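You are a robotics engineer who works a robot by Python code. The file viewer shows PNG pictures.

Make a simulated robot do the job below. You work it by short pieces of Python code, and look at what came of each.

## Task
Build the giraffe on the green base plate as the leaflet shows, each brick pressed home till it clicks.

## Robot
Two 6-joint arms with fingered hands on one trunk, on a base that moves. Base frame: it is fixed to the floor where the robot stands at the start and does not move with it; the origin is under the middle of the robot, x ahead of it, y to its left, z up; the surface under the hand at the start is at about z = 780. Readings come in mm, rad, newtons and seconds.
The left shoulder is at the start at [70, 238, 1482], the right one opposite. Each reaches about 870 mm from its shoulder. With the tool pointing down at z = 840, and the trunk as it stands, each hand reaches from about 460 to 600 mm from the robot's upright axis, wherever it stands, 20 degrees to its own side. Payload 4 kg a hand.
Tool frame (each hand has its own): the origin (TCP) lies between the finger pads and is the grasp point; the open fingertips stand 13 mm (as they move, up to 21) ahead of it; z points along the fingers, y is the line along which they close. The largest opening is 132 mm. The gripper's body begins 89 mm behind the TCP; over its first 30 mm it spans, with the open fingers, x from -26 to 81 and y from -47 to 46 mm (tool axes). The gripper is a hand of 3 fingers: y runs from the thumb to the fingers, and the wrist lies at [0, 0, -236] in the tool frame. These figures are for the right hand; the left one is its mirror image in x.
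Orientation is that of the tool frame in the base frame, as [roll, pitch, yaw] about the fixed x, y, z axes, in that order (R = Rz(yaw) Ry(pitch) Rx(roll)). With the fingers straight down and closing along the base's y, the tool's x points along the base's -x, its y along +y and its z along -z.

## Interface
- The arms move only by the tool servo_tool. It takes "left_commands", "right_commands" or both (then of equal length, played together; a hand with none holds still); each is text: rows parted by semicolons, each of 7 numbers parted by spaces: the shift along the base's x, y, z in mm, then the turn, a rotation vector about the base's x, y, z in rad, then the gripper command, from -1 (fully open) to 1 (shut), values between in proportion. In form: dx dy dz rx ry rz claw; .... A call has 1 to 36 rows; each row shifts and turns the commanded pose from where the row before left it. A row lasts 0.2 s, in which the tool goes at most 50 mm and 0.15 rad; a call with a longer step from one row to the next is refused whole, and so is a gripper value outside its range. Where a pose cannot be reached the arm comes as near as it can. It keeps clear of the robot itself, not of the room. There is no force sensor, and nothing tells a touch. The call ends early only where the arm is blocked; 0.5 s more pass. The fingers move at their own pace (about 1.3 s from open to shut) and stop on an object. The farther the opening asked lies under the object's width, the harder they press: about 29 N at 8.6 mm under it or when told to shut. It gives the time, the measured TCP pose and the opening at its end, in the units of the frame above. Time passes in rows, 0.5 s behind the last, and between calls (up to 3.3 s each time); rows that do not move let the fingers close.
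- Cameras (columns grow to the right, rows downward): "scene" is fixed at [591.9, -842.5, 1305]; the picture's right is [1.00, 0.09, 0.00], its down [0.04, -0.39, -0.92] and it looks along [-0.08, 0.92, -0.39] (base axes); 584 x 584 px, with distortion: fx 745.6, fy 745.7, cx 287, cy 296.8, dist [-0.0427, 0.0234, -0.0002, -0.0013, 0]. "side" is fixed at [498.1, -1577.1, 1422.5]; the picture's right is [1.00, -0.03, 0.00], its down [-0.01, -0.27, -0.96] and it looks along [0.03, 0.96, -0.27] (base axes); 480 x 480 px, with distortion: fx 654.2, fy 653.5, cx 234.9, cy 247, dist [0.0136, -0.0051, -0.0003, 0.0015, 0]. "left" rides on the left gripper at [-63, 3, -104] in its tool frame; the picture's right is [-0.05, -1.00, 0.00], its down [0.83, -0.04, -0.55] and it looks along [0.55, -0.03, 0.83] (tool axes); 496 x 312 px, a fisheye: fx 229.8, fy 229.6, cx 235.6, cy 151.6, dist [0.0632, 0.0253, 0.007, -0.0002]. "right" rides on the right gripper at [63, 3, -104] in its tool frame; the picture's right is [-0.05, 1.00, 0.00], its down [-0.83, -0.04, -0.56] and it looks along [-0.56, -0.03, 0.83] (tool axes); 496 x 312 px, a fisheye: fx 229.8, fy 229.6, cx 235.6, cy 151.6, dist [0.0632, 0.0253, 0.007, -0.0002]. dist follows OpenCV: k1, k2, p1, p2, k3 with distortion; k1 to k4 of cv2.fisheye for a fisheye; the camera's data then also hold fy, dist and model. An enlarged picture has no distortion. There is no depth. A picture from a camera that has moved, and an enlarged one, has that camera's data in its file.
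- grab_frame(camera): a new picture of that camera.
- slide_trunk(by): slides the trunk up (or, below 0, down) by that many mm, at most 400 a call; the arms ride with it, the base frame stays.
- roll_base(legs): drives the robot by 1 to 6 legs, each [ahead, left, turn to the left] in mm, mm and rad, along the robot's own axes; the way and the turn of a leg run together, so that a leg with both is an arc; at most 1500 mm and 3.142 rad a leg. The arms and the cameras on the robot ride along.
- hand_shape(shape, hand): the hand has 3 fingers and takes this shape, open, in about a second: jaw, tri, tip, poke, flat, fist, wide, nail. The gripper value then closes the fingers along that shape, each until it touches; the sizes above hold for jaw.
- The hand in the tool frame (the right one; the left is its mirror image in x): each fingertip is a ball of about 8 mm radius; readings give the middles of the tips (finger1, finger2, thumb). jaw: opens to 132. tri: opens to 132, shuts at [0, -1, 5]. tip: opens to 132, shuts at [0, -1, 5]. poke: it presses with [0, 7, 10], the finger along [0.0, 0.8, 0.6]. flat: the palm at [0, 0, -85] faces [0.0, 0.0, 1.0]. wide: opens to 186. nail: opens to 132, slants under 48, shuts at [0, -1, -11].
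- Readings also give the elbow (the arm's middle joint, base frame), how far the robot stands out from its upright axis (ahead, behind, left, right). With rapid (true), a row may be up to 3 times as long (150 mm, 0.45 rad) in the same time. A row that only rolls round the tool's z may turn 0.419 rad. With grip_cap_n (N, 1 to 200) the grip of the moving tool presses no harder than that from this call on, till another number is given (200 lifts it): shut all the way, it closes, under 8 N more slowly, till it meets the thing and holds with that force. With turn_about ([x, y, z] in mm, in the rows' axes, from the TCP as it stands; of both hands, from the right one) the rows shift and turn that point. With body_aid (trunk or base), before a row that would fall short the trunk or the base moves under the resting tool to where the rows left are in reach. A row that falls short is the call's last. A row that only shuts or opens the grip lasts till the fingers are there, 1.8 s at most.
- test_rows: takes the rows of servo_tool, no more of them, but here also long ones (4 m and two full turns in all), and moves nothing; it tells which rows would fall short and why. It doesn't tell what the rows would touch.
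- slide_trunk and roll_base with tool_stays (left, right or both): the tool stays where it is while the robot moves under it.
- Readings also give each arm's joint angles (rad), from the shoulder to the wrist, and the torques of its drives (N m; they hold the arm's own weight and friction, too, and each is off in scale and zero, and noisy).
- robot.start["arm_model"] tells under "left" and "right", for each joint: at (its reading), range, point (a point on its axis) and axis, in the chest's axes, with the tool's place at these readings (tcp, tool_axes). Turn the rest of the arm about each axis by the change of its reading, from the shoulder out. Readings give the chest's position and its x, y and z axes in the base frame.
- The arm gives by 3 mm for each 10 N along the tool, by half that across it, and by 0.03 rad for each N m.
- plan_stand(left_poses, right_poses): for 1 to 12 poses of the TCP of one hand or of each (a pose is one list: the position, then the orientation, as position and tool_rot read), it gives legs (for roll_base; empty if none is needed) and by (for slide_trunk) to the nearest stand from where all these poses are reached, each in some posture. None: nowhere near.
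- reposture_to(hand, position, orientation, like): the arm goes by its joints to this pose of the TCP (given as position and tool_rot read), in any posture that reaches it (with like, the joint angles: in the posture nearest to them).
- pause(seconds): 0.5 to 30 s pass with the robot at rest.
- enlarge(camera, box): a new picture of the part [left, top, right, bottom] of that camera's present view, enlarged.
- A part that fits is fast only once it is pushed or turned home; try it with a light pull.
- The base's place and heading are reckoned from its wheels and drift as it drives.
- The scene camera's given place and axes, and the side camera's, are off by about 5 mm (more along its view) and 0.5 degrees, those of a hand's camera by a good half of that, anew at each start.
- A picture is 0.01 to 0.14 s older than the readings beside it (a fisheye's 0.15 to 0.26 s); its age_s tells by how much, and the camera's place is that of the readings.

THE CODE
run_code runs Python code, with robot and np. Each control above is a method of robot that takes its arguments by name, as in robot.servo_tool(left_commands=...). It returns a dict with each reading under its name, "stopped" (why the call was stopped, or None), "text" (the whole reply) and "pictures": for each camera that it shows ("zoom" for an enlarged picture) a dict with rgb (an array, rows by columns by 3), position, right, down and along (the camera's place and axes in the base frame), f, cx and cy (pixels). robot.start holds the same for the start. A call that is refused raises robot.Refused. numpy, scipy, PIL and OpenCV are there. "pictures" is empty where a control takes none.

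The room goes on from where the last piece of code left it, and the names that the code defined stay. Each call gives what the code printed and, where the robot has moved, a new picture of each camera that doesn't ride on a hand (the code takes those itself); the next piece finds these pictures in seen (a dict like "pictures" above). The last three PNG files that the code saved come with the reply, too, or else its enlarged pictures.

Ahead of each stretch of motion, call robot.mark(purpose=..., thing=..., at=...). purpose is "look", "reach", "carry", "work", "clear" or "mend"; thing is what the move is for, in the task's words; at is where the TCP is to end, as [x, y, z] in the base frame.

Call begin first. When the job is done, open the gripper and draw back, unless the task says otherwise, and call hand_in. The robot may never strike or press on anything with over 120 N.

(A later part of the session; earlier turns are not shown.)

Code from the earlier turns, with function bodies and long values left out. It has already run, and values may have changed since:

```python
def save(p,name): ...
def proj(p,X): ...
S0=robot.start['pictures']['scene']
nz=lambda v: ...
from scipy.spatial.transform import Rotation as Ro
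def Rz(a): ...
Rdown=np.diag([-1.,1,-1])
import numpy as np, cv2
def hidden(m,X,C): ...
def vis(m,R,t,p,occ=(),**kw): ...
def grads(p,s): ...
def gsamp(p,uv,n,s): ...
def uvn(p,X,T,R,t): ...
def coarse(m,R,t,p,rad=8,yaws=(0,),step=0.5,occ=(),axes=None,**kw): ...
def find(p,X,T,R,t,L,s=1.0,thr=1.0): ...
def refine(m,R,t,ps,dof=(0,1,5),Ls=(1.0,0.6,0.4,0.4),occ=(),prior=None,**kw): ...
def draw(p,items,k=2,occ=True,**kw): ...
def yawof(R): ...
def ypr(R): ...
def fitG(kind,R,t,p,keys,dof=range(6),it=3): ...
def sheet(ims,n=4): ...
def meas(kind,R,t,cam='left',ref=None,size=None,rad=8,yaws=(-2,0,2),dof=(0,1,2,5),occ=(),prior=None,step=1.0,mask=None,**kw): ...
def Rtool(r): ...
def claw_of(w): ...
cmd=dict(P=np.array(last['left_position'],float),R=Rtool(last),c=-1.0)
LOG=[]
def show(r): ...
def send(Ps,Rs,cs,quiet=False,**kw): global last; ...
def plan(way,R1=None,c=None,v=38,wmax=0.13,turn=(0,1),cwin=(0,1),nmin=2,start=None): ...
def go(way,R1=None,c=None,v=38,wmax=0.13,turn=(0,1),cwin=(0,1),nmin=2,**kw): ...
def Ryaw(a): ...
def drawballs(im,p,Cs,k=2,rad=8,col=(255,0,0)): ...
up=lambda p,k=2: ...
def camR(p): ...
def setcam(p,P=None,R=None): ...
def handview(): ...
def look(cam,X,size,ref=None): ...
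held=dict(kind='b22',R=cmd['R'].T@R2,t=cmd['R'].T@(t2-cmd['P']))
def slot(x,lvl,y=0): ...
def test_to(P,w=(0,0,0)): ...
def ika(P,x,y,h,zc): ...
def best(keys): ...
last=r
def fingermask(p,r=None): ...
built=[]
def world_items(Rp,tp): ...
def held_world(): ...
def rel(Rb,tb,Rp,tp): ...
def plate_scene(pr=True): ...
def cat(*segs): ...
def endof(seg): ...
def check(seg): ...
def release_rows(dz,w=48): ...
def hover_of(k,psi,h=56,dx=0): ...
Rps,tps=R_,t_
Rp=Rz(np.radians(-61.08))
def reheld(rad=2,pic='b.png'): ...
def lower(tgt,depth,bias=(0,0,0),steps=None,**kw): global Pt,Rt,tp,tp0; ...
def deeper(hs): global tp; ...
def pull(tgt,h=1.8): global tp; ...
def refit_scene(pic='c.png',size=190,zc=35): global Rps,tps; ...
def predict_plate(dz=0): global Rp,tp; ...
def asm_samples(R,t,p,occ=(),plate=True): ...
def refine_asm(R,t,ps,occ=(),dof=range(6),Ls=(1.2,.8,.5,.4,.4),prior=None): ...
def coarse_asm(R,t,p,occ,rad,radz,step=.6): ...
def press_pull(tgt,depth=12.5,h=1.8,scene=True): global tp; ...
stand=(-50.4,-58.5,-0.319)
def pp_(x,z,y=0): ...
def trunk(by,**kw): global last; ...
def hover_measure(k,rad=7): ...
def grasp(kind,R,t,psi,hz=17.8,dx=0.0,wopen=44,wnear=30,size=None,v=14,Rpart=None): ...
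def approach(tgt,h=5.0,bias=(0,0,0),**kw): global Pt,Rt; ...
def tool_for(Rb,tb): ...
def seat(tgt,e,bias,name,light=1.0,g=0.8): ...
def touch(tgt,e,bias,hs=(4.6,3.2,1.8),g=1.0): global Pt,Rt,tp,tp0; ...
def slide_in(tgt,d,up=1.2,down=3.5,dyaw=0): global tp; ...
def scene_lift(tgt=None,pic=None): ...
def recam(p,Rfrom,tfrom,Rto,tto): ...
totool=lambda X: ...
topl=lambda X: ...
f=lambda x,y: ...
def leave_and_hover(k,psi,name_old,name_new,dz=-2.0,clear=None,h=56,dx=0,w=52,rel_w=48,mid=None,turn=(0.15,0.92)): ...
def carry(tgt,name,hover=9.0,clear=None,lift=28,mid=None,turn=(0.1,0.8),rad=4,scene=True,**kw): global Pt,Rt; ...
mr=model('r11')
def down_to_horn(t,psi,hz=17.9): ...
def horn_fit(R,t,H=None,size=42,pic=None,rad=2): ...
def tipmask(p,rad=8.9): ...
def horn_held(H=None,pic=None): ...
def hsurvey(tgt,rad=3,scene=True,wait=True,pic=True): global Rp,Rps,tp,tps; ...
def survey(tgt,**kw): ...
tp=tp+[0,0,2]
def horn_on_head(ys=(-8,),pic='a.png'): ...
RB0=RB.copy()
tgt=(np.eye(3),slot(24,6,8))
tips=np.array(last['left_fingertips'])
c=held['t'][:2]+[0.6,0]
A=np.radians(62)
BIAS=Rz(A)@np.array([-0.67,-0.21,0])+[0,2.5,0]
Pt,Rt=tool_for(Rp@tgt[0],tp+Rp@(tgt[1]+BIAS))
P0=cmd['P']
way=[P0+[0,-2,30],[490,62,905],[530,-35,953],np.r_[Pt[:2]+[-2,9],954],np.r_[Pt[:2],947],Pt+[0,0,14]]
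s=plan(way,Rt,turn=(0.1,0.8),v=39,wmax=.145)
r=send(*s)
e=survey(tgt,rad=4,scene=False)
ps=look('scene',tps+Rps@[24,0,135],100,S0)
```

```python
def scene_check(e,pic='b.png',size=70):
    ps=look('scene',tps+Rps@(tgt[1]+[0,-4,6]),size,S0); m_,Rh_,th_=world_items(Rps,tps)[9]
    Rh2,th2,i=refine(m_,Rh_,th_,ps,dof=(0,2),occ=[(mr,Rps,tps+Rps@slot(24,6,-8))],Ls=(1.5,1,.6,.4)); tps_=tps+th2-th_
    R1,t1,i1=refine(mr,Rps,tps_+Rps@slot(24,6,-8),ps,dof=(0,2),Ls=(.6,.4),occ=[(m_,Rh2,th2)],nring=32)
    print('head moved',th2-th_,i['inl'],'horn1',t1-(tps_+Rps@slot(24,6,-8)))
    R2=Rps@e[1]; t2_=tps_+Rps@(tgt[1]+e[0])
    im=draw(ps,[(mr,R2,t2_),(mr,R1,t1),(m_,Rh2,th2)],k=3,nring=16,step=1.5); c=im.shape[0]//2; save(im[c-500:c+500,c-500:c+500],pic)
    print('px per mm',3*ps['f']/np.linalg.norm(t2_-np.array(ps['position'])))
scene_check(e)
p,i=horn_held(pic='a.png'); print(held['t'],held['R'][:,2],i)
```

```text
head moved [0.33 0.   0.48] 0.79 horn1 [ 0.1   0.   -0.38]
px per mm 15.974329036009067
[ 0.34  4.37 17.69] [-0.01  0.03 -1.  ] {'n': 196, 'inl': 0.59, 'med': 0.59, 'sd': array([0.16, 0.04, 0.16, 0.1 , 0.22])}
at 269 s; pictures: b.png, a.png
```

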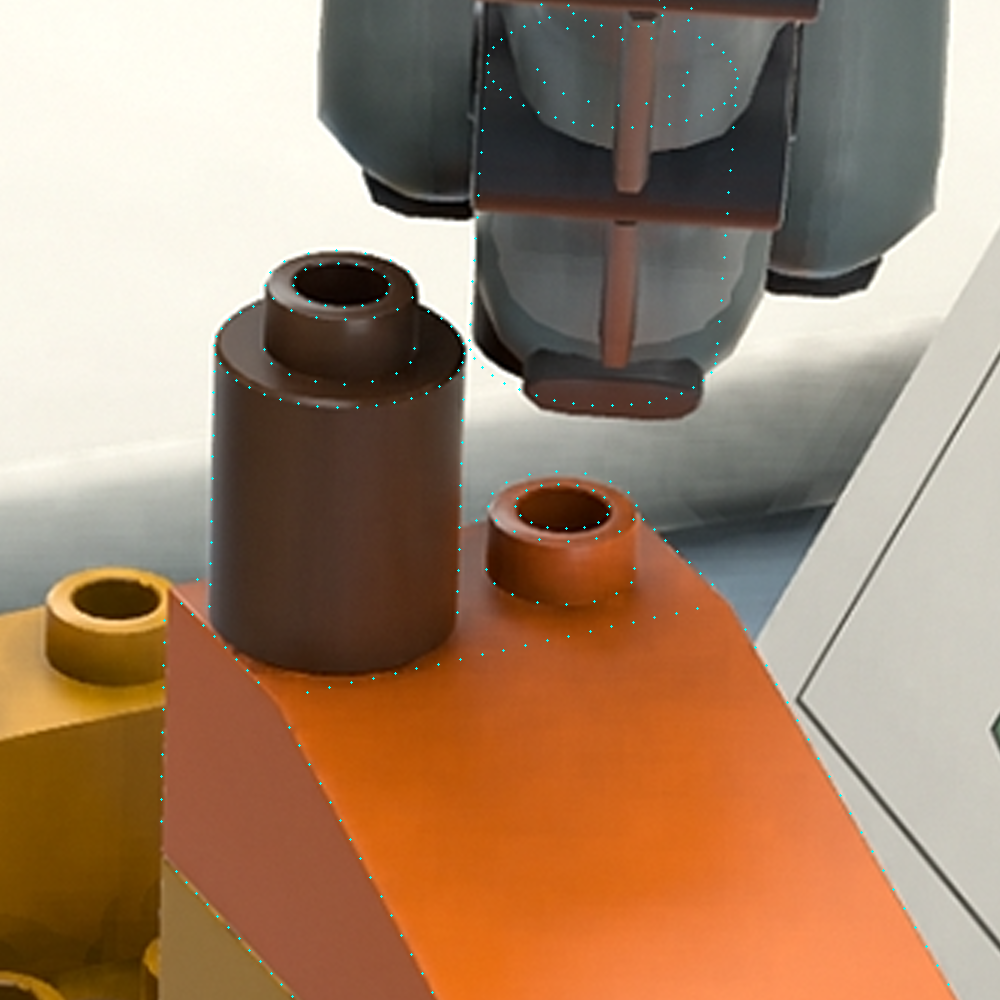

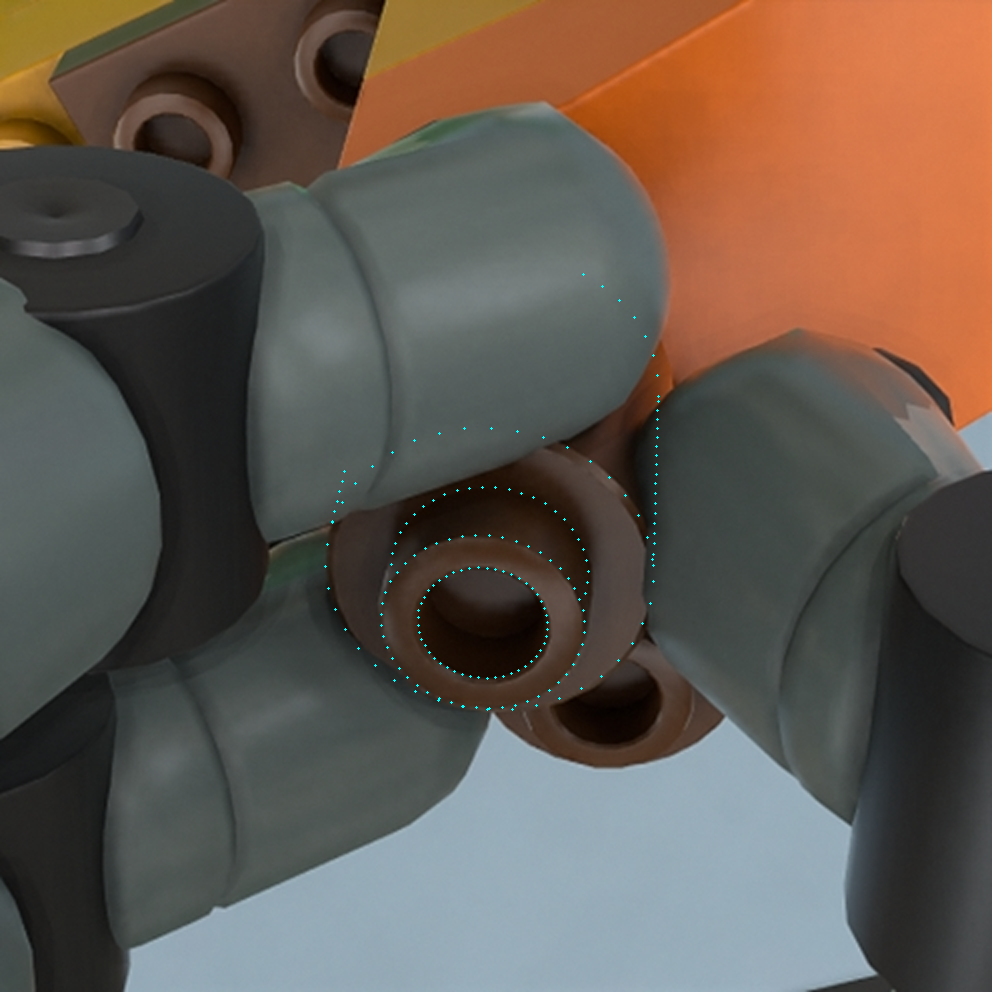

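```python
ax=np.array([0.003,0.033,-1.]); ax/=np.linalg.norm(ax); w=np.cross([0,0,-1.],ax)
held['R']=Ro.from_rotvec(w).as_matrix()@Rdown.T@Rz(held['spin']); held['t']=np.array([0.35,4.35,17.7])
hb=np.array([0.0,-0.45,-0.8])
e=approach(tgt,h=5.6,bias=hb+[0,0.5,0],scene=False); print(last['left_fingertips'],last['left_joint torques'])
scene_check(e)
```

```text
t 270.1 stop None P [571.2, -106.9, 926.0] ypr [2.04 1.32 1.58] open 5.0 | meas-cmd [ 1.28 -1.2   2.36] [0.09 0.25 0.25] | chest z 1429.6
hand: err [-1.12  0.45  4.2 ] axis tilt [2.4  1.96] | plate [550.09 -84.72 779.93] [  0.02  -0.14 -60.68] 0.83 | in tool [ 0.98  4.84 18.19] 0.53
[[-12.4, 5.8, 4.5], [12.2, 12.8, 4.9], [0.6, -8.3, 3.3]] [14.59, -2.76, -0.58, 6.65, -0.04, 0.04, -0.02]
head moved [0.32 0.   0.52] 0.81 horn1 [ 0.12  0.   -0.39]
px per mm 15.820255284991825
at 271 s; pictures: scene, side, a.png, b.png
```

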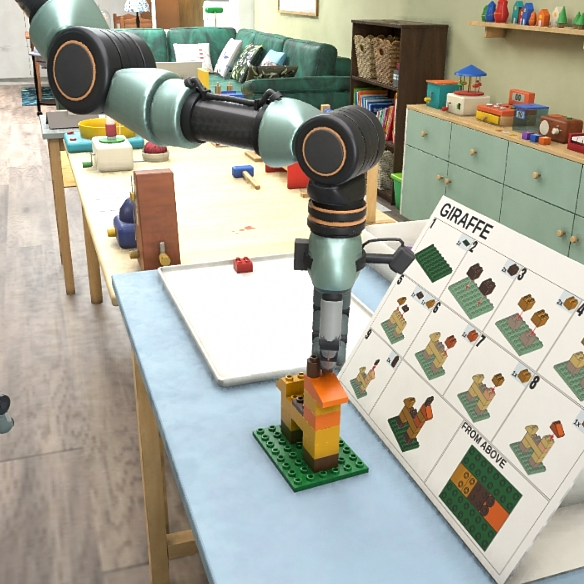

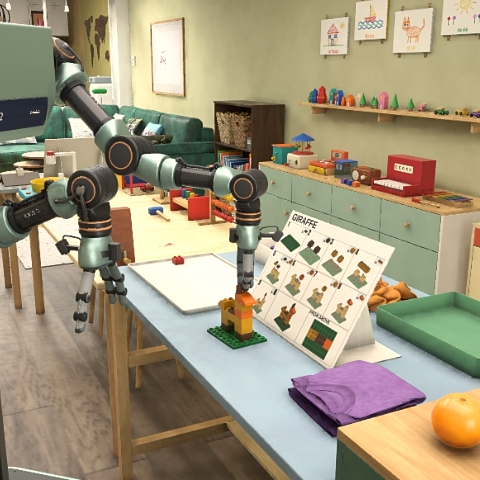

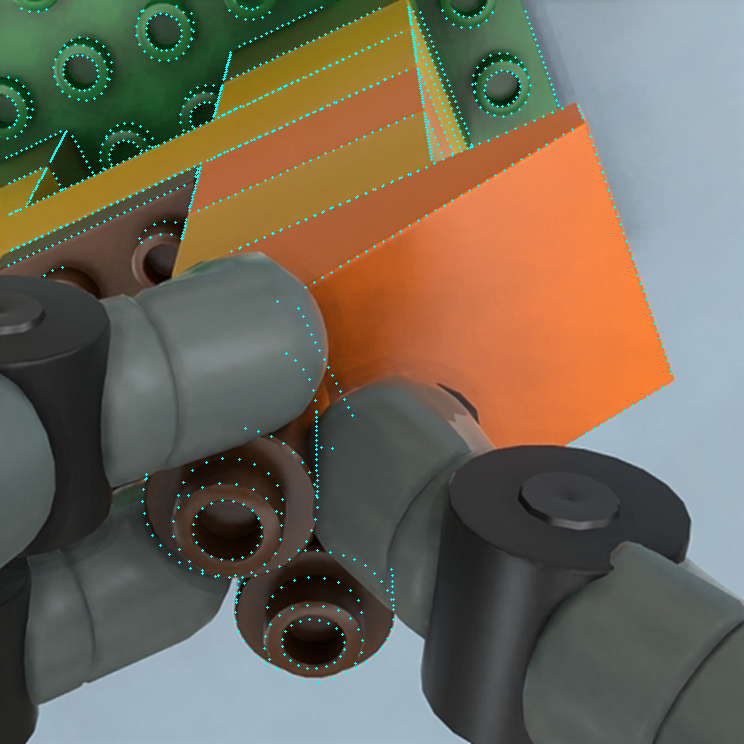

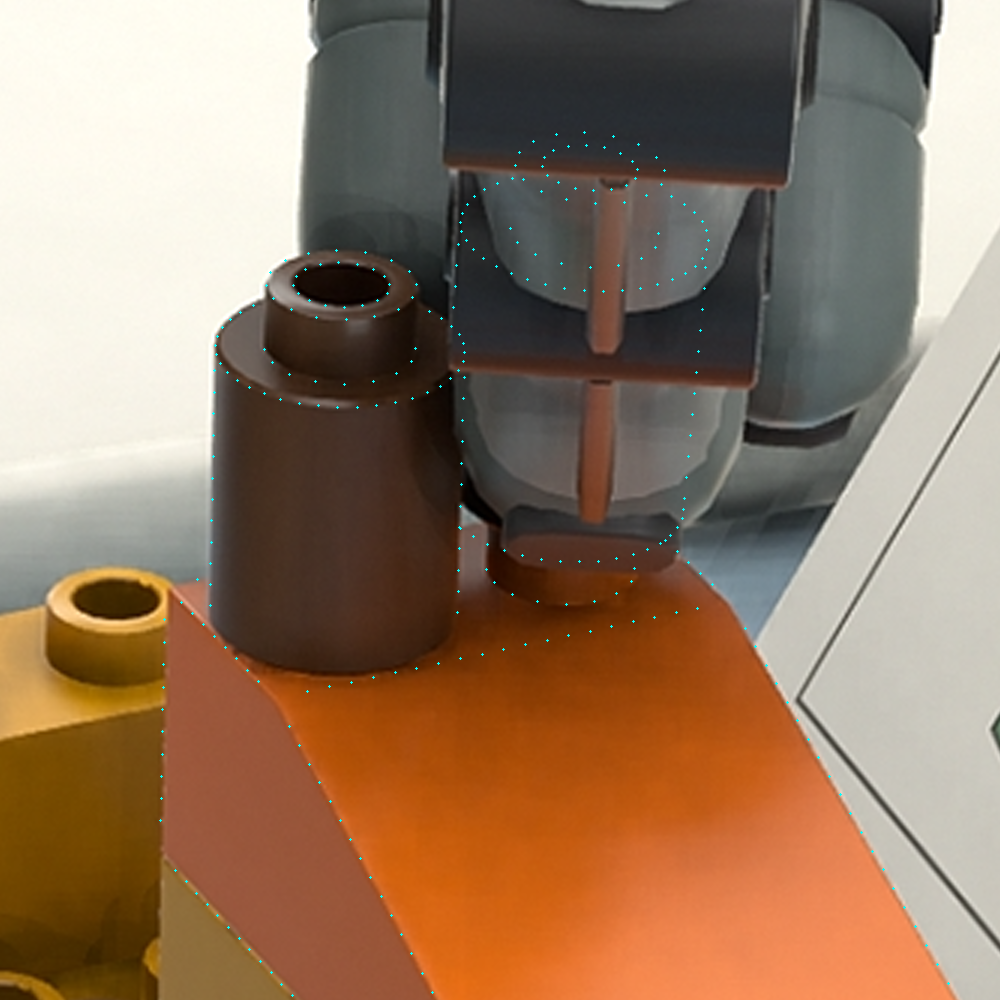

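```python
def two_horns(pic='a.png',tilt=None):
    H=handview(); R0,t0=held_world(); t1=tp+Rp@slot(24,6,-8)
    p=look('left',(t0+t1)/2+[0,0,19],46,H); msk=tipmask(p); out=[]
    for R_,t_ in ((Rp,t1),(R0,t0)):
        top=np.array([(7.75*np.cos(a),7.75*np.sin(a),19.2) for a in np.arange(24)*np.pi/12])@R_.T+t_
        keep=np.zeros(msk.shape,np.uint8); cv2.fillConvexPoly(keep,cv2.convexHull(np.round(proj(p,top)).astype(np.int32)),1); keep=cv2.dilate(keep,np.ones((25,25),np.uint8))
        p['mask']=(keep==0)
        oc=[(mr,R0,t0)] if t_ is t1 else []
        Ra,ta,s=coarse(mr,R_,t_,p,rad=1.5,step=.25,occ=oc)
        Ra,ta,i=refine(mr,Ra,ta,p,dof=range(3),Ls=(.6,.4,.3,.3),nring=48,step=.4,occ=oc); out.append((Ra,ta,i))
    (Ra,ta,ia),(Rb_,tb_,ib)=out
    A_=ta+Ra@[0,0,21]; B_=tb_+Rb_@[0,0,21]
    print('horn1 vs model',Rp.T@(ta-t1),ia['inl'],'| top2-top1-(0,16,0):',Rp.T@(B_-A_)-[0,16,0],ib['inl'],'| top2 in tool',totool(B_))
    save(draw(p,[(mr,Ra,ta),(mr,Rb_,tb_)],nring=48),pic); return Rp.T@(B_-A_)-[0,16,0]
for k in range(3): d=two_horns()
for k in range(4):
    p,i=horn_held(); print(held['t'],held['R'][:,2],held['t']+21*held['R'][:,2],i['inl'])
print(Rp.T@cmd['R']@np.array([0.003,0.035,-1.]))
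```

```text
horn1 vs model [ 0.06  0.08 -0.47] 0.68 | top2-top1-(0,16,0): [-0.51  0.81  4.16] 0.58 | top2 in tool [ 0.69  5.2  -2.31]
horn1 vs model [ 0.05  0.06 -0.48] 0.66 | top2-top1-(0,16,0): [-0.38  1.    4.52] 0.56 | top2 in tool [ 0.49  5.18 -2.66]
horn1 vs model [ 0.06  0.08 -0.46] 0.67 | top2-top1-(0,16,0): [-0.46  0.87  4.28] 0.57 | top2 in tool [ 0.62  5.18 -2.44]
[ 1.57  4.9  18.77] [-0.04  0.01 -1.  ] [ 0.75  5.21 -2.21] 0.5
[ 0.77  4.74 17.76] [-0.03  0.02 -1.  ] [ 0.15  5.09 -3.22] 0.53
[ 1.07  4.88 18.18] [-0.03  0.01 -1.  ] [ 0.37  5.17 -2.8 ] 0.55
[ 0.31  4.93 17.23] [-0.02  0.01 -1.  ] [-0.21  5.09 -3.76] 0.5
[0.01 0.01 1.  ]
at 271 s; pictures: a.png
```

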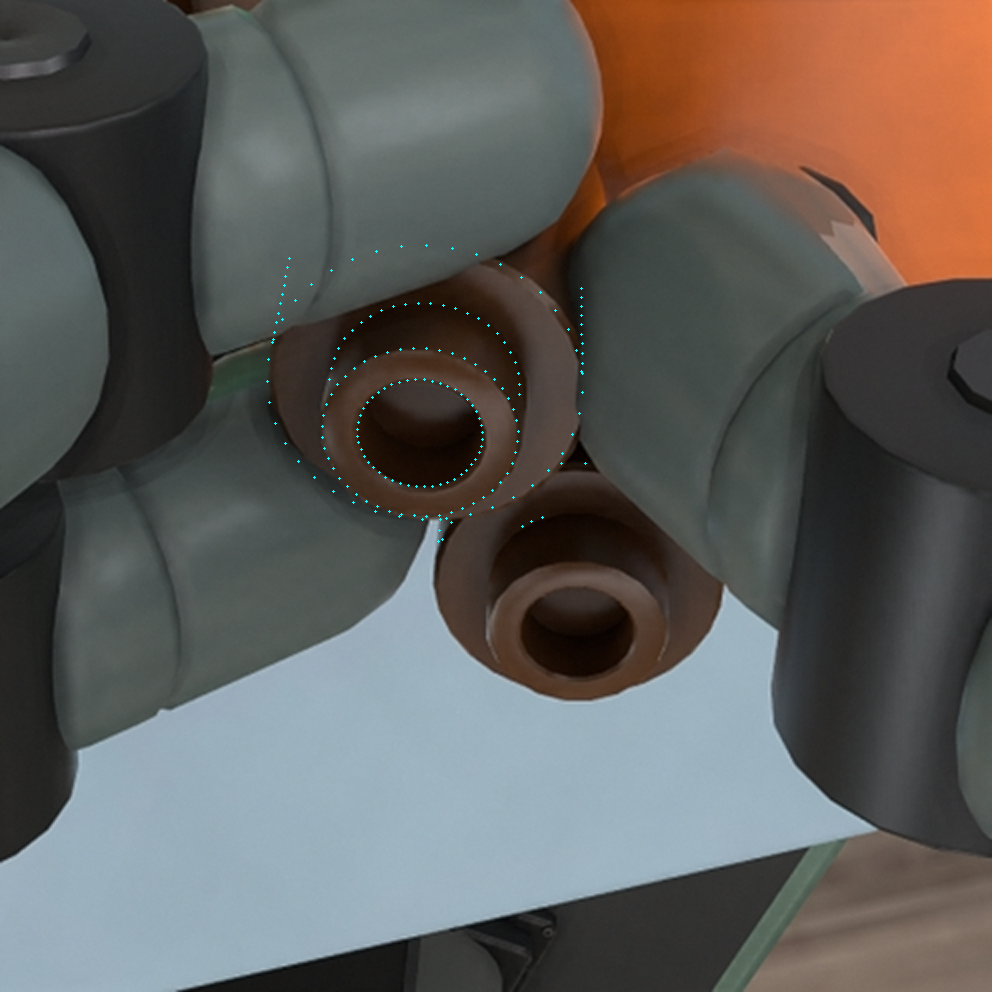

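```python
H=handview()
topc=np.array([0.0,5.13,-3.4])
p=look('left',cmd['P']+cmd['R']@np.array([0,-1,11.]),24,H)
im=np.clip((p['rgb'].astype(float)/255)**0.6*255,0,255).astype(np.uint8); im=cv2.resize(im,None,fx=2,fy=2,interpolation=cv2.INTER_CUBIC)
for ty,col in ((0.0,(255,255,0)),(0.035,(0,255,255)),(0.07,(0,255,0))):
    ax=np.array([0,ty,-1.]); ax/=np.linalg.norm(ax); b=topc-21*ax; u=np.cross(ax,[0,1,0]); u/=np.linalg.norm(u); v=np.cross(ax,u)
    ring=np.array([b+7.65*(np.cos(a)*u+np.sin(a)*v) for a in np.arange(60)*np.pi/30])@cmd['R'].T+cmd['P']
    for q in proj(p,ring): cv2.circle(im,(int(q[0]*2+.5),int(q[1]*2+.5)),1,col,-1)
save(im,'a.png')
ps=look('side',np.array([565,-100,915.]),200,robot.grab_frame(camera='side')['pictures']['side']); save(up(ps,2),'b.png')
```

```text
at 271 s; pictures: a.png, b.png
```

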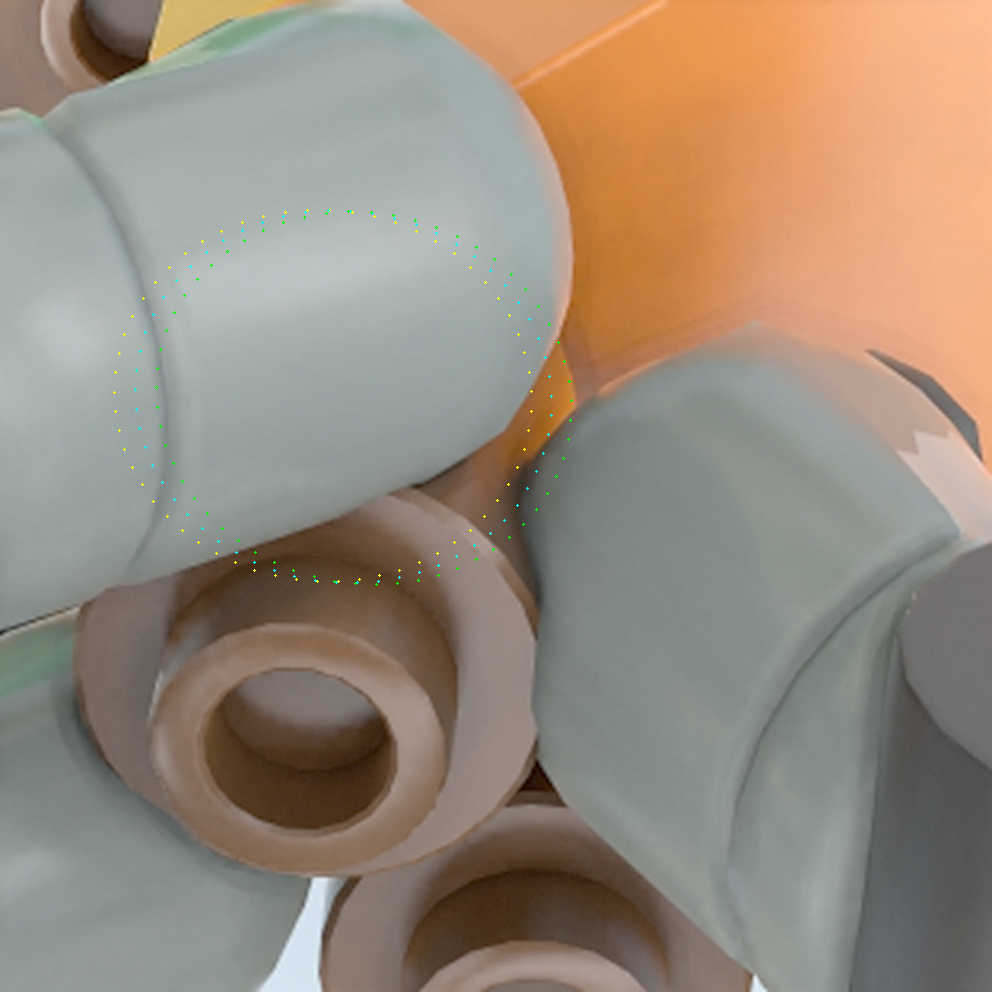

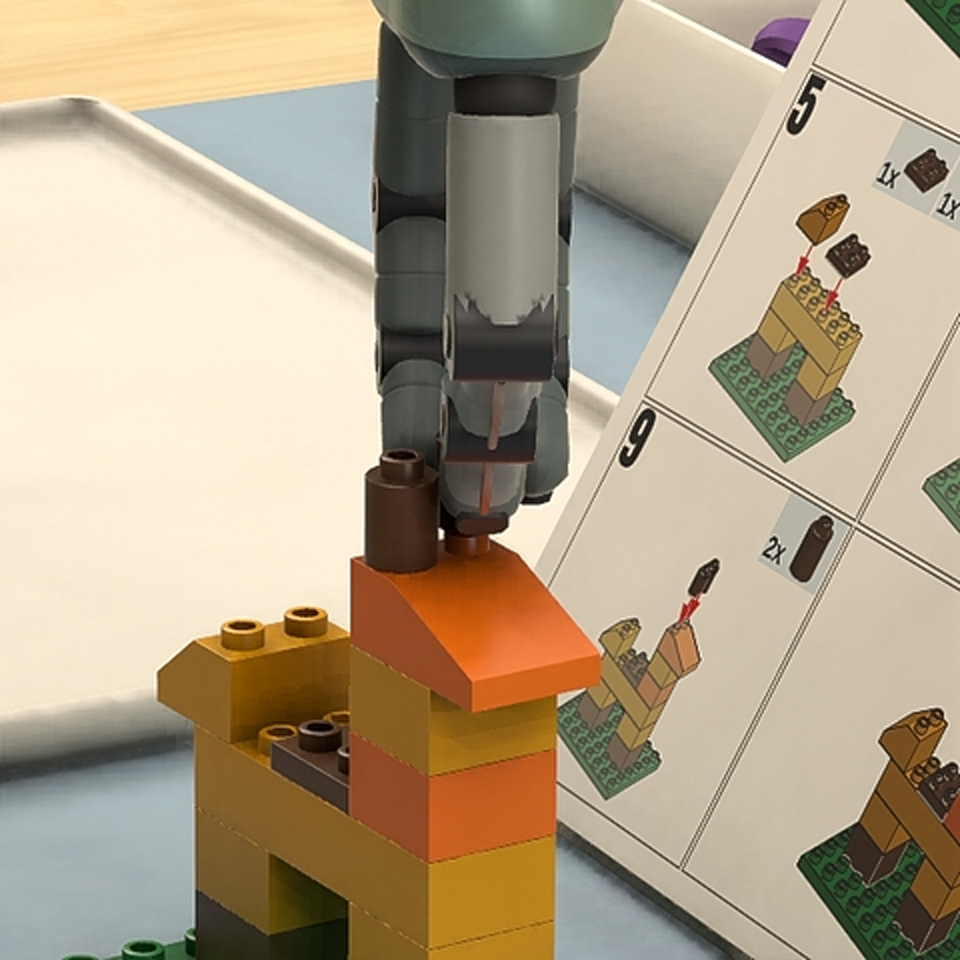

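```python
ax=np.array([0.0,0.068,-1.]); ax/=np.linalg.norm(ax); w=np.cross([0,0,-1.],ax)
held['R']=Ro.from_rotvec(w).as_matrix()@Rdown.T@Rz(held['spin']); held['t']=np.array([0.0,3.68,17.2]); HELD=dict(held)
B=cmd['P']+cmd['R']@held['t']; Bt=B-np.array([0.65,0.1,5.8])
Rt=Rz(np.radians(1.33))@Ro.from_euler('xy',[3.8,-0.1],degrees=True).as_matrix()@Rdown
Pt=Bt-Rt@held['t']; print(Pt,cmd['P'],Rt@ax)
tp0=tp.copy(); tps0=tps.copy()
robot.mark(purpose='work',thing='second horn',at=list(Pt))
r=send([Pt+[0,0,h] for h in (5.4,3.7,1.9)],[Rt]*3,[cmd['c']]*3); print(r['left_joint torques'],r['left_fingertips'])
robot.pause(seconds=0.5)
def hs2(pic='a.png'):
    global Rp,tp
    H=handview(); Rb,tb=held_world(); occ=[(mr,Rb,tb)]
    pp=look('left',tp+Rp@[15,0,60],175,H); pp['mask']=tipmask(pp); ph=look('left',tp+Rp@[34,0,116],70,H); ph['mask']=tipmask(ph)
    tp=coarse_asm(Rp,tp,pp,occ,3,3); Rp,tp,ip=refine_asm(Rp,tp,[pp],occ); Rp,tp,ip=refine_asm(Rp,tp,[pp,ph],occ,Ls=(.6,.5,.4))
    R,t=rel(Rb,tb,Rp,tp); print('hand: err',t-tgt[1],'axis tilt',np.degrees(R[:2,2]),'| plate',tp,ypr(Rp),ip['inl'])
    two_horns(pic); return t-tgt[1],R
e=hs2(); scene_check(e)
```

```text
[ 568.93 -106.36  917.69] [ 569.92 -105.7   923.64] [-0.  0.  1.]
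t 271.7 stop None P [570.9, -107.9, 921.7] ypr [ 3.59 -0.17  1.64] open 4.3 | meas-cmd [ 1.97 -1.54  2.11] [-0.21 -0.08  0.31] | chest z 1429.1
[13.53, -3.3, -0.49, 5.42, 0.1, 0.13, -0.02] [[-12.4, 5.8, 4.5], [12.2, 12.8, 4.9], [0.6, -8.3, 3.3]]
hand: err [ 0.37 -0.03  1.84] axis tilt [-0.31 -0.2 ] | plate [549.51 -83.99 779.49] [ -0.15   0.19 -60.76] 0.82
horn1 vs model [ 0.02  0.14 -0.48] 0.64 | top2-top1-(0,16,0): [0.31 0.16 2.82] 0.6 | top2 in tool [-0.4   5.25 -4.25]
head moved [0.01 0.   0.6 ] 0.82 horn1 [ 0.16  0.   -0.39]
px per mm 15.825310129343714
at 272 s; pictures: scene, side, a.png, b.png
```

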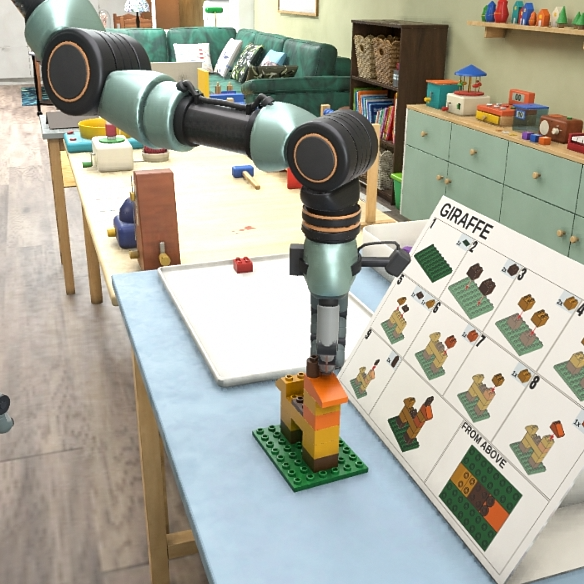

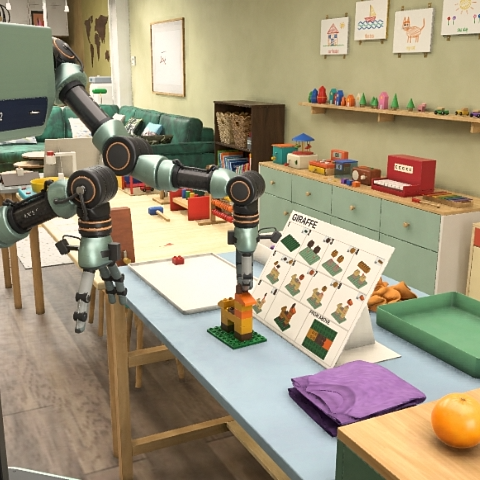

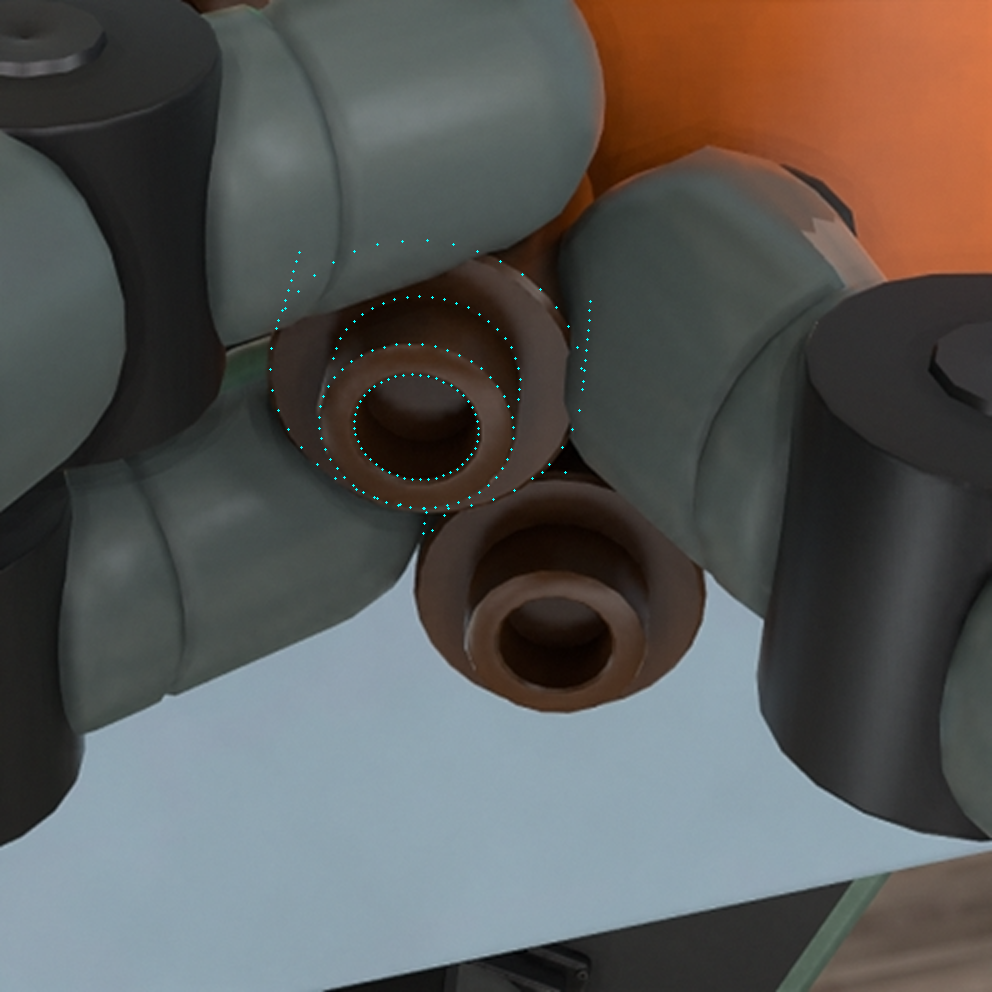

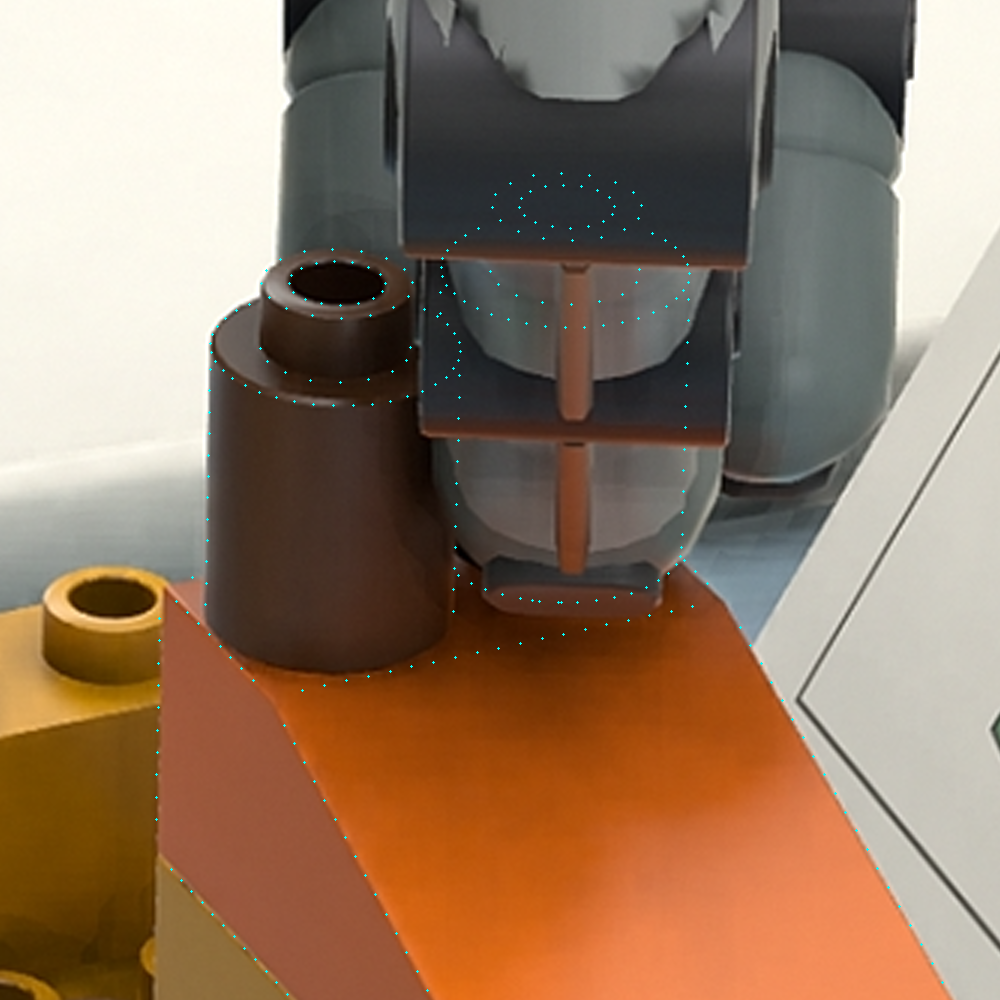

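```python
Ptouch=cmd['P'].copy(); tp0=tp.copy()
r=deeper([2.4,4.8,7.3,7.3])
robot.pause(seconds=0.5); tp=tp0-[0,0,-4.0]
e=hs2(); scene_check(e)
```

```text
t 273.0 stop None P [568.8, -107.5, 918.3] ypr [ 3.59 -0.29  1.64] open 4.2 | meas-cmd [-0.13 -1.14  6.01] [-0.21 -0.19  0.31] | chest z 1429.9
[11.13, -1.57, -0.48, 3.79, 0.03, 0.18, 0.01] [[-12.1, 4.6, 6.3], [12.2, 12.8, 4.9], [0.6, -8.3, 3.3]]
hand: err [ 0.28 -0.06 -1.74] axis tilt [-0.37 -0.28] | plate [549.38 -84.03 775.8 ] [ -0.23   0.25 -60.72] 0.82
horn1 vs model [0.2  0.5  0.04] 0.72 | top2-top1-(0,16,0): [-0.04 -0.09 -0.08] 0.6 | top2 in tool [-0.52  5.47 -5.43]
head moved [0.13 0.   0.59] 0.8 horn1 [ 0.18  0.   -0.35]
px per mm 15.792700564406411
at 274 s; pictures: scene, side, a.png, b.png
```

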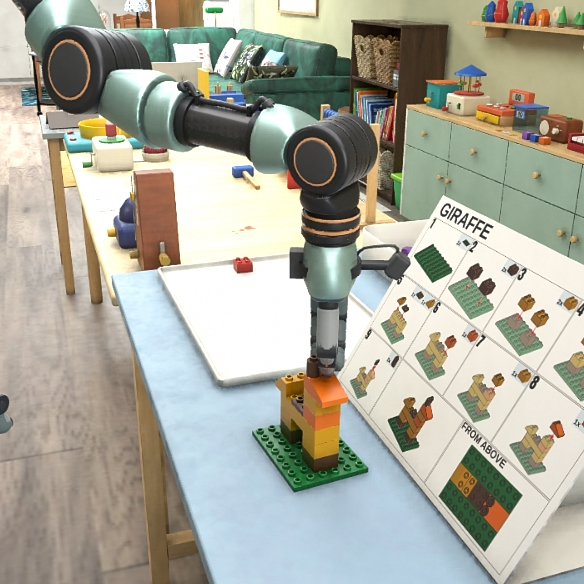

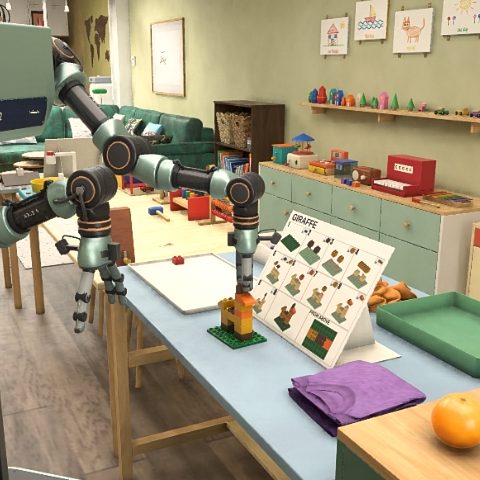

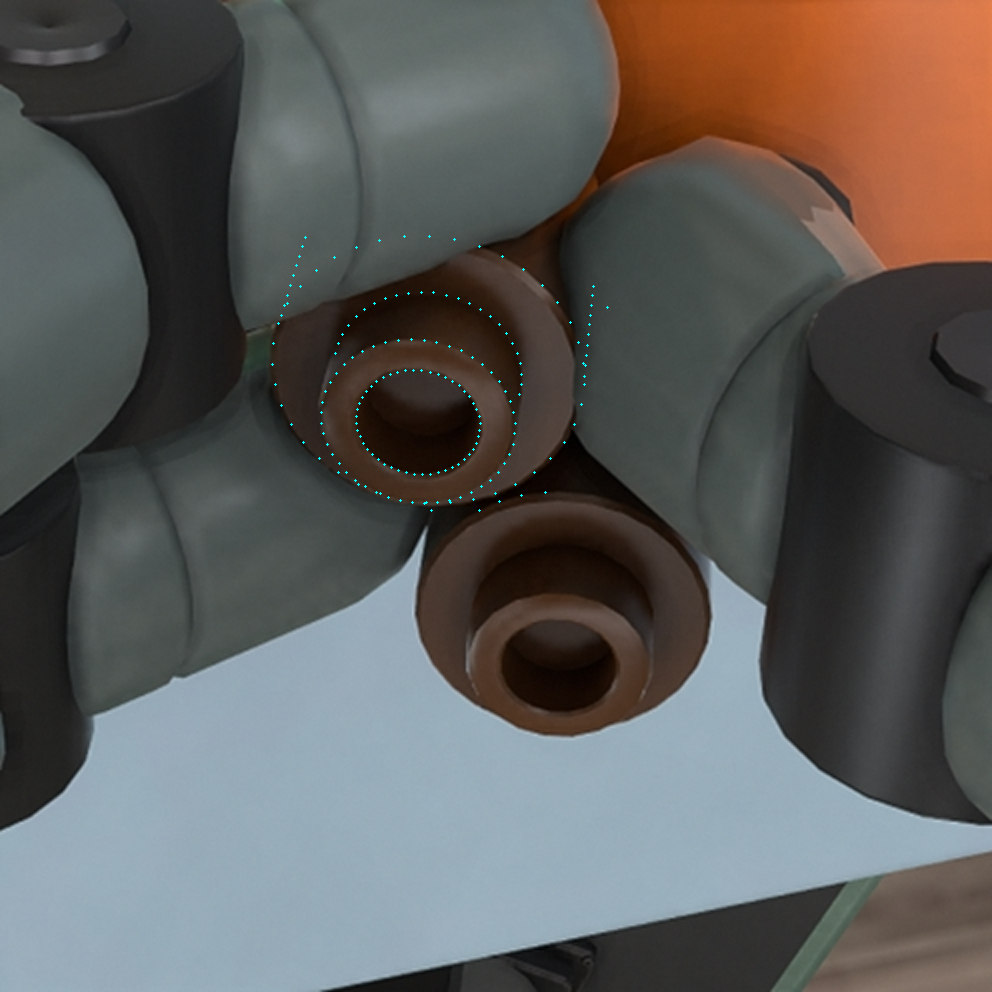

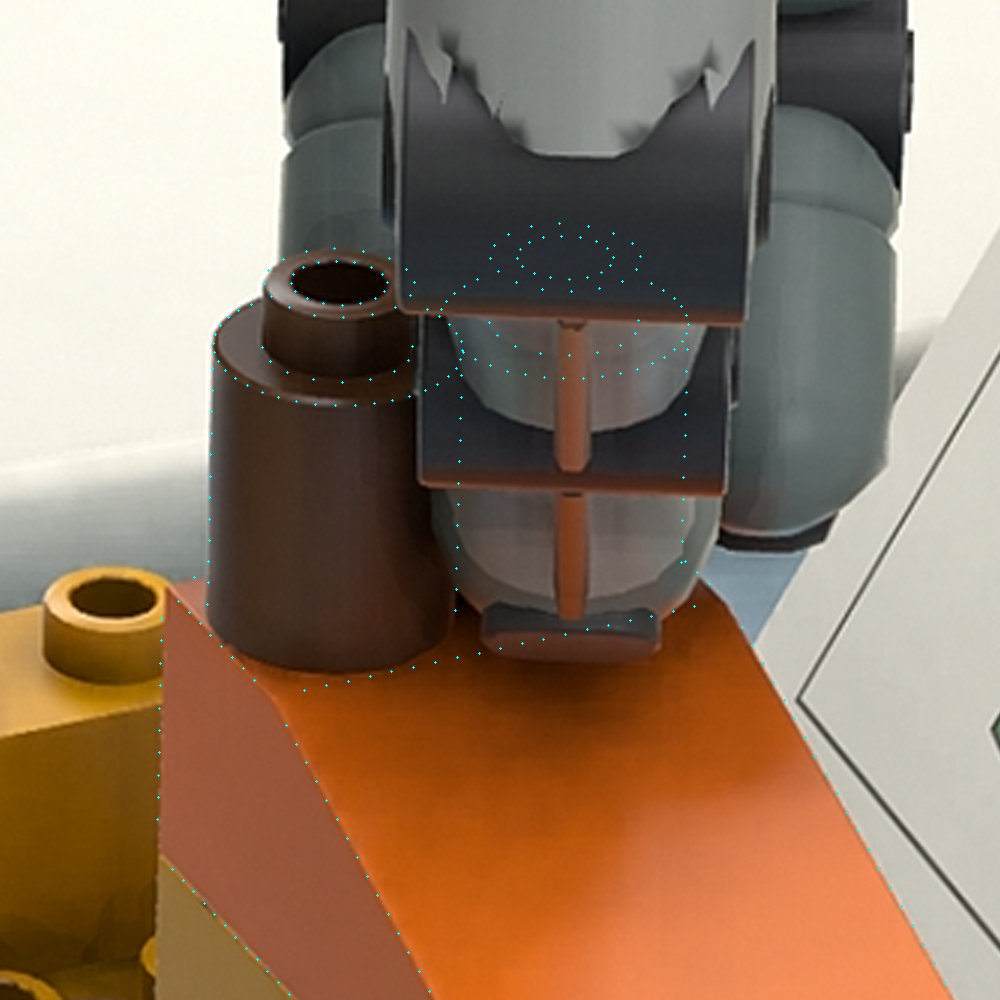

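```python
P_=cmd['P'].copy()
r=send([P_+[0,0,3.6],P_+[0,0,7.0]],[cmd['R']]*2,[cmd['c']]*2); print(r['left_joint torques'],r['left_fingertips'])
robot.pause(seconds=0.5); tp=tp0+[0,0,2.5]
e=hs2(); scene_check(e)
```

```text
t 274.4 stop None P [568.2, -106.4, 919.3] ypr [ 3.59 -0.11  1.64] open 4.6 | meas-cmd [-0.73 -0.04  0.01] [-0.21 -0.02  0.31] | chest z 1430.4
[15.19, -2.82, -0.48, 6.75, 0.0, 0.01, -0.07] [[-12.1, 4.6, 6.3], [11.8, 13.4, 5.7], [0.6, -8.3, 3.3]]
hand: err [ 0.31 -0.35 -0.71] axis tilt [-0.17  0.53] | plate [550.99 -83.7  781.58] [  0.57   0.05 -59.77] 0.84
horn1 vs model [ 0.27  0.41 -0.02] 0.72 | top2-top1-(0,16,0): [-0.13 -0.2  -0.2 ] 0.6 | top2 in tool [-0.26  5.41 -4.22]
head moved [1.28 0.   0.61] 0.62 horn1 [0.04 0.   0.12]
px per mm 15.805150938631233
at 275 s; pictures: scene, side, a.png, b.png
```

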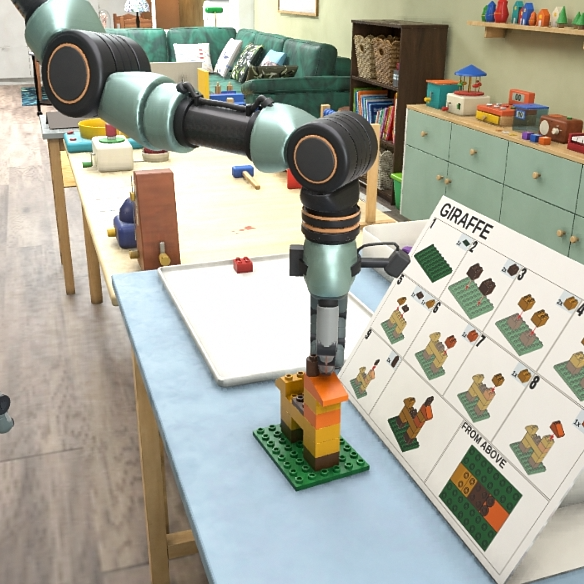

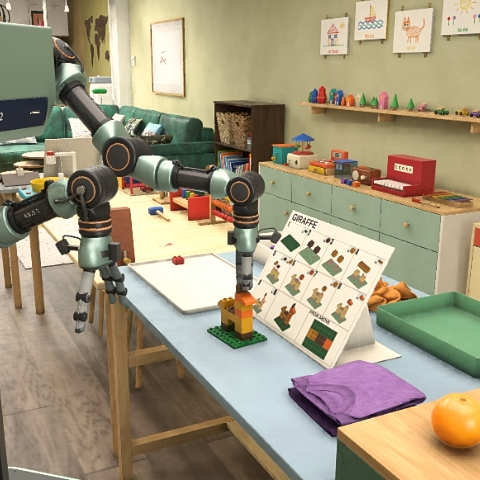

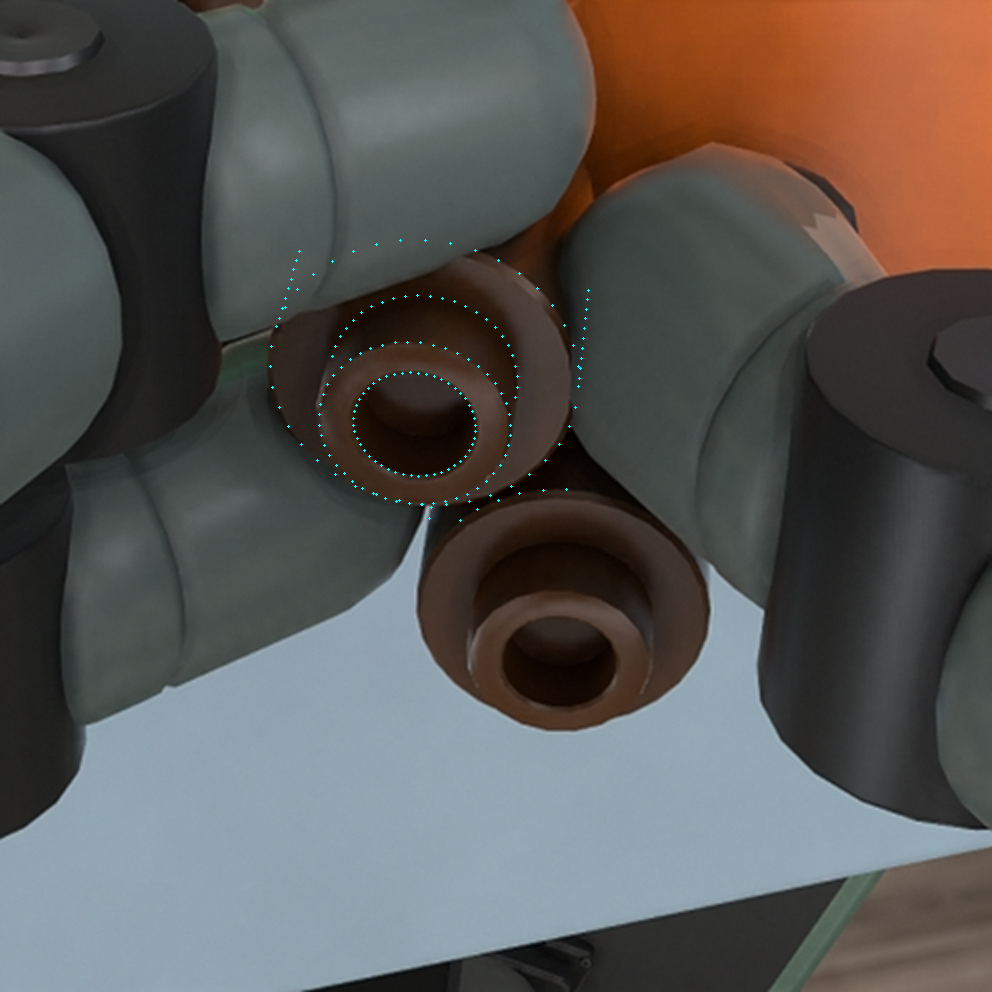

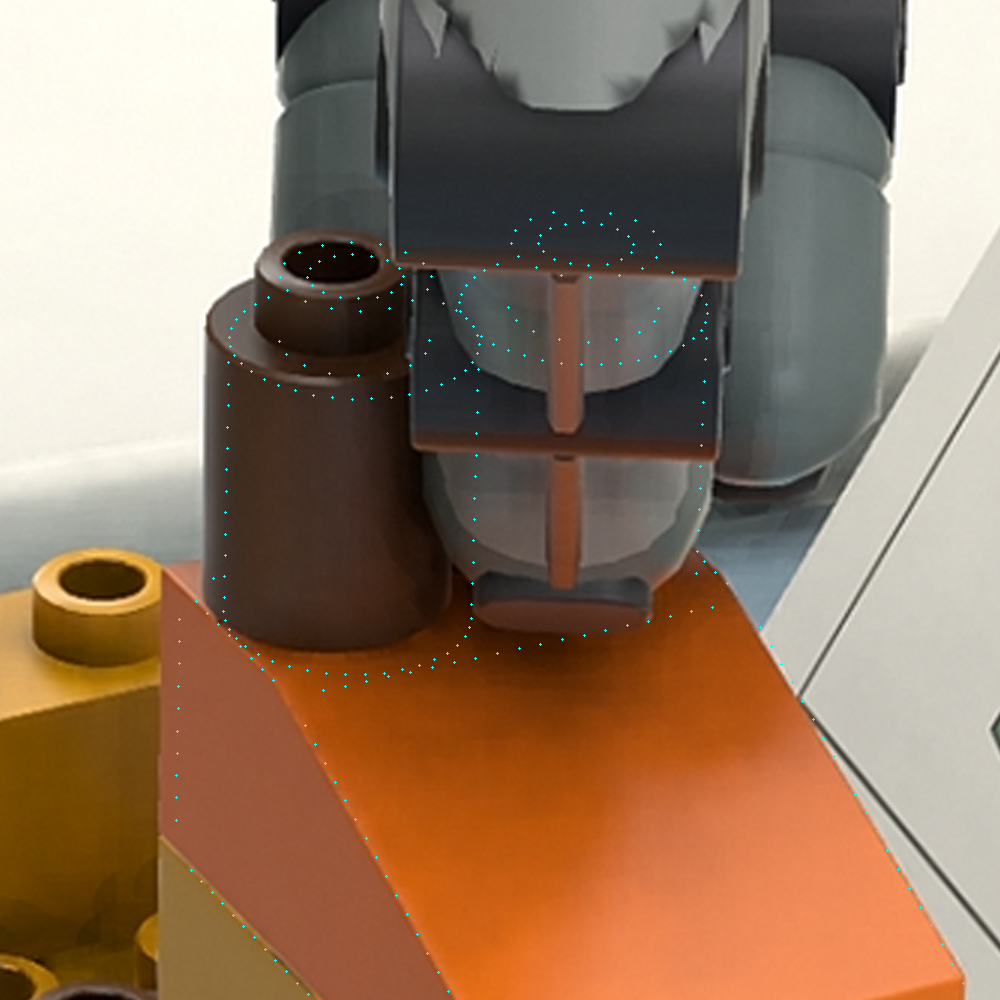

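```python
built.append(('r11',np.eye(3),slot(24,6,8)))
s1=release_rows(-1.7,32); e1=endof(s1); P0=e1['P']
up_=-cmd['R'][:,2]
Pend=np.array([445,35,990.])
way=[P0+[0.5,-1,34],P0+[-18,24,56],Pend]
s2=plan(way,Ryaw(np.radians(1.3)),-1.0,turn=(0.25,0.9),cwin=(0.25,1.0),start=e1,v=38)
for p_,c_ in zip(s2[0],s2[2]): print(p_,round(float(c_),2),int(ika(p_,*stand,1430)[0]))
if check(s2):
    robot.mark(purpose='clear',thing='second horn',at=list(Pend))
    send(*s1); r=send(*s2,grip_cap_n=200); print(r['left_fingertips'])
    ps=refit_scene(pic='c.png',zc=60,size=220); horn_on_head(ys=(-8,8),pic='b.png')
```

```text
[ 569.34 -107.18  934.15] 0.52 31
[ 568.21 -105.65  957.13] 0.52 26
[548.54 -79.35 974.48] 0.35 23
[526.05 -52.06 981.28] 0.01 24
[501.31 -23.83 986.16] -0.33 24
[476.95   2.43 988.86] -0.64 9
[456.69  23.31 989.86] -0.87 0
[445.  35. 990.] -1.0 -3
left hand would fall short: row 8 (row 8: joint 5 at its end (1 is at the shoulder); short by 9.0 mm and 0.0 rad; the last pose is in reach with the trunk moved by 50.0 mm; with body_aid the robot looks for a place from which the rows are in reach)
left fingertips at the last pose, as now bent (base frame): [[457.0, 41.0, 986.0], [433.0, 47.0, 986.0], [446.0, 26.0, 988.0]]
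at 275 s; pictures: scene, side
```

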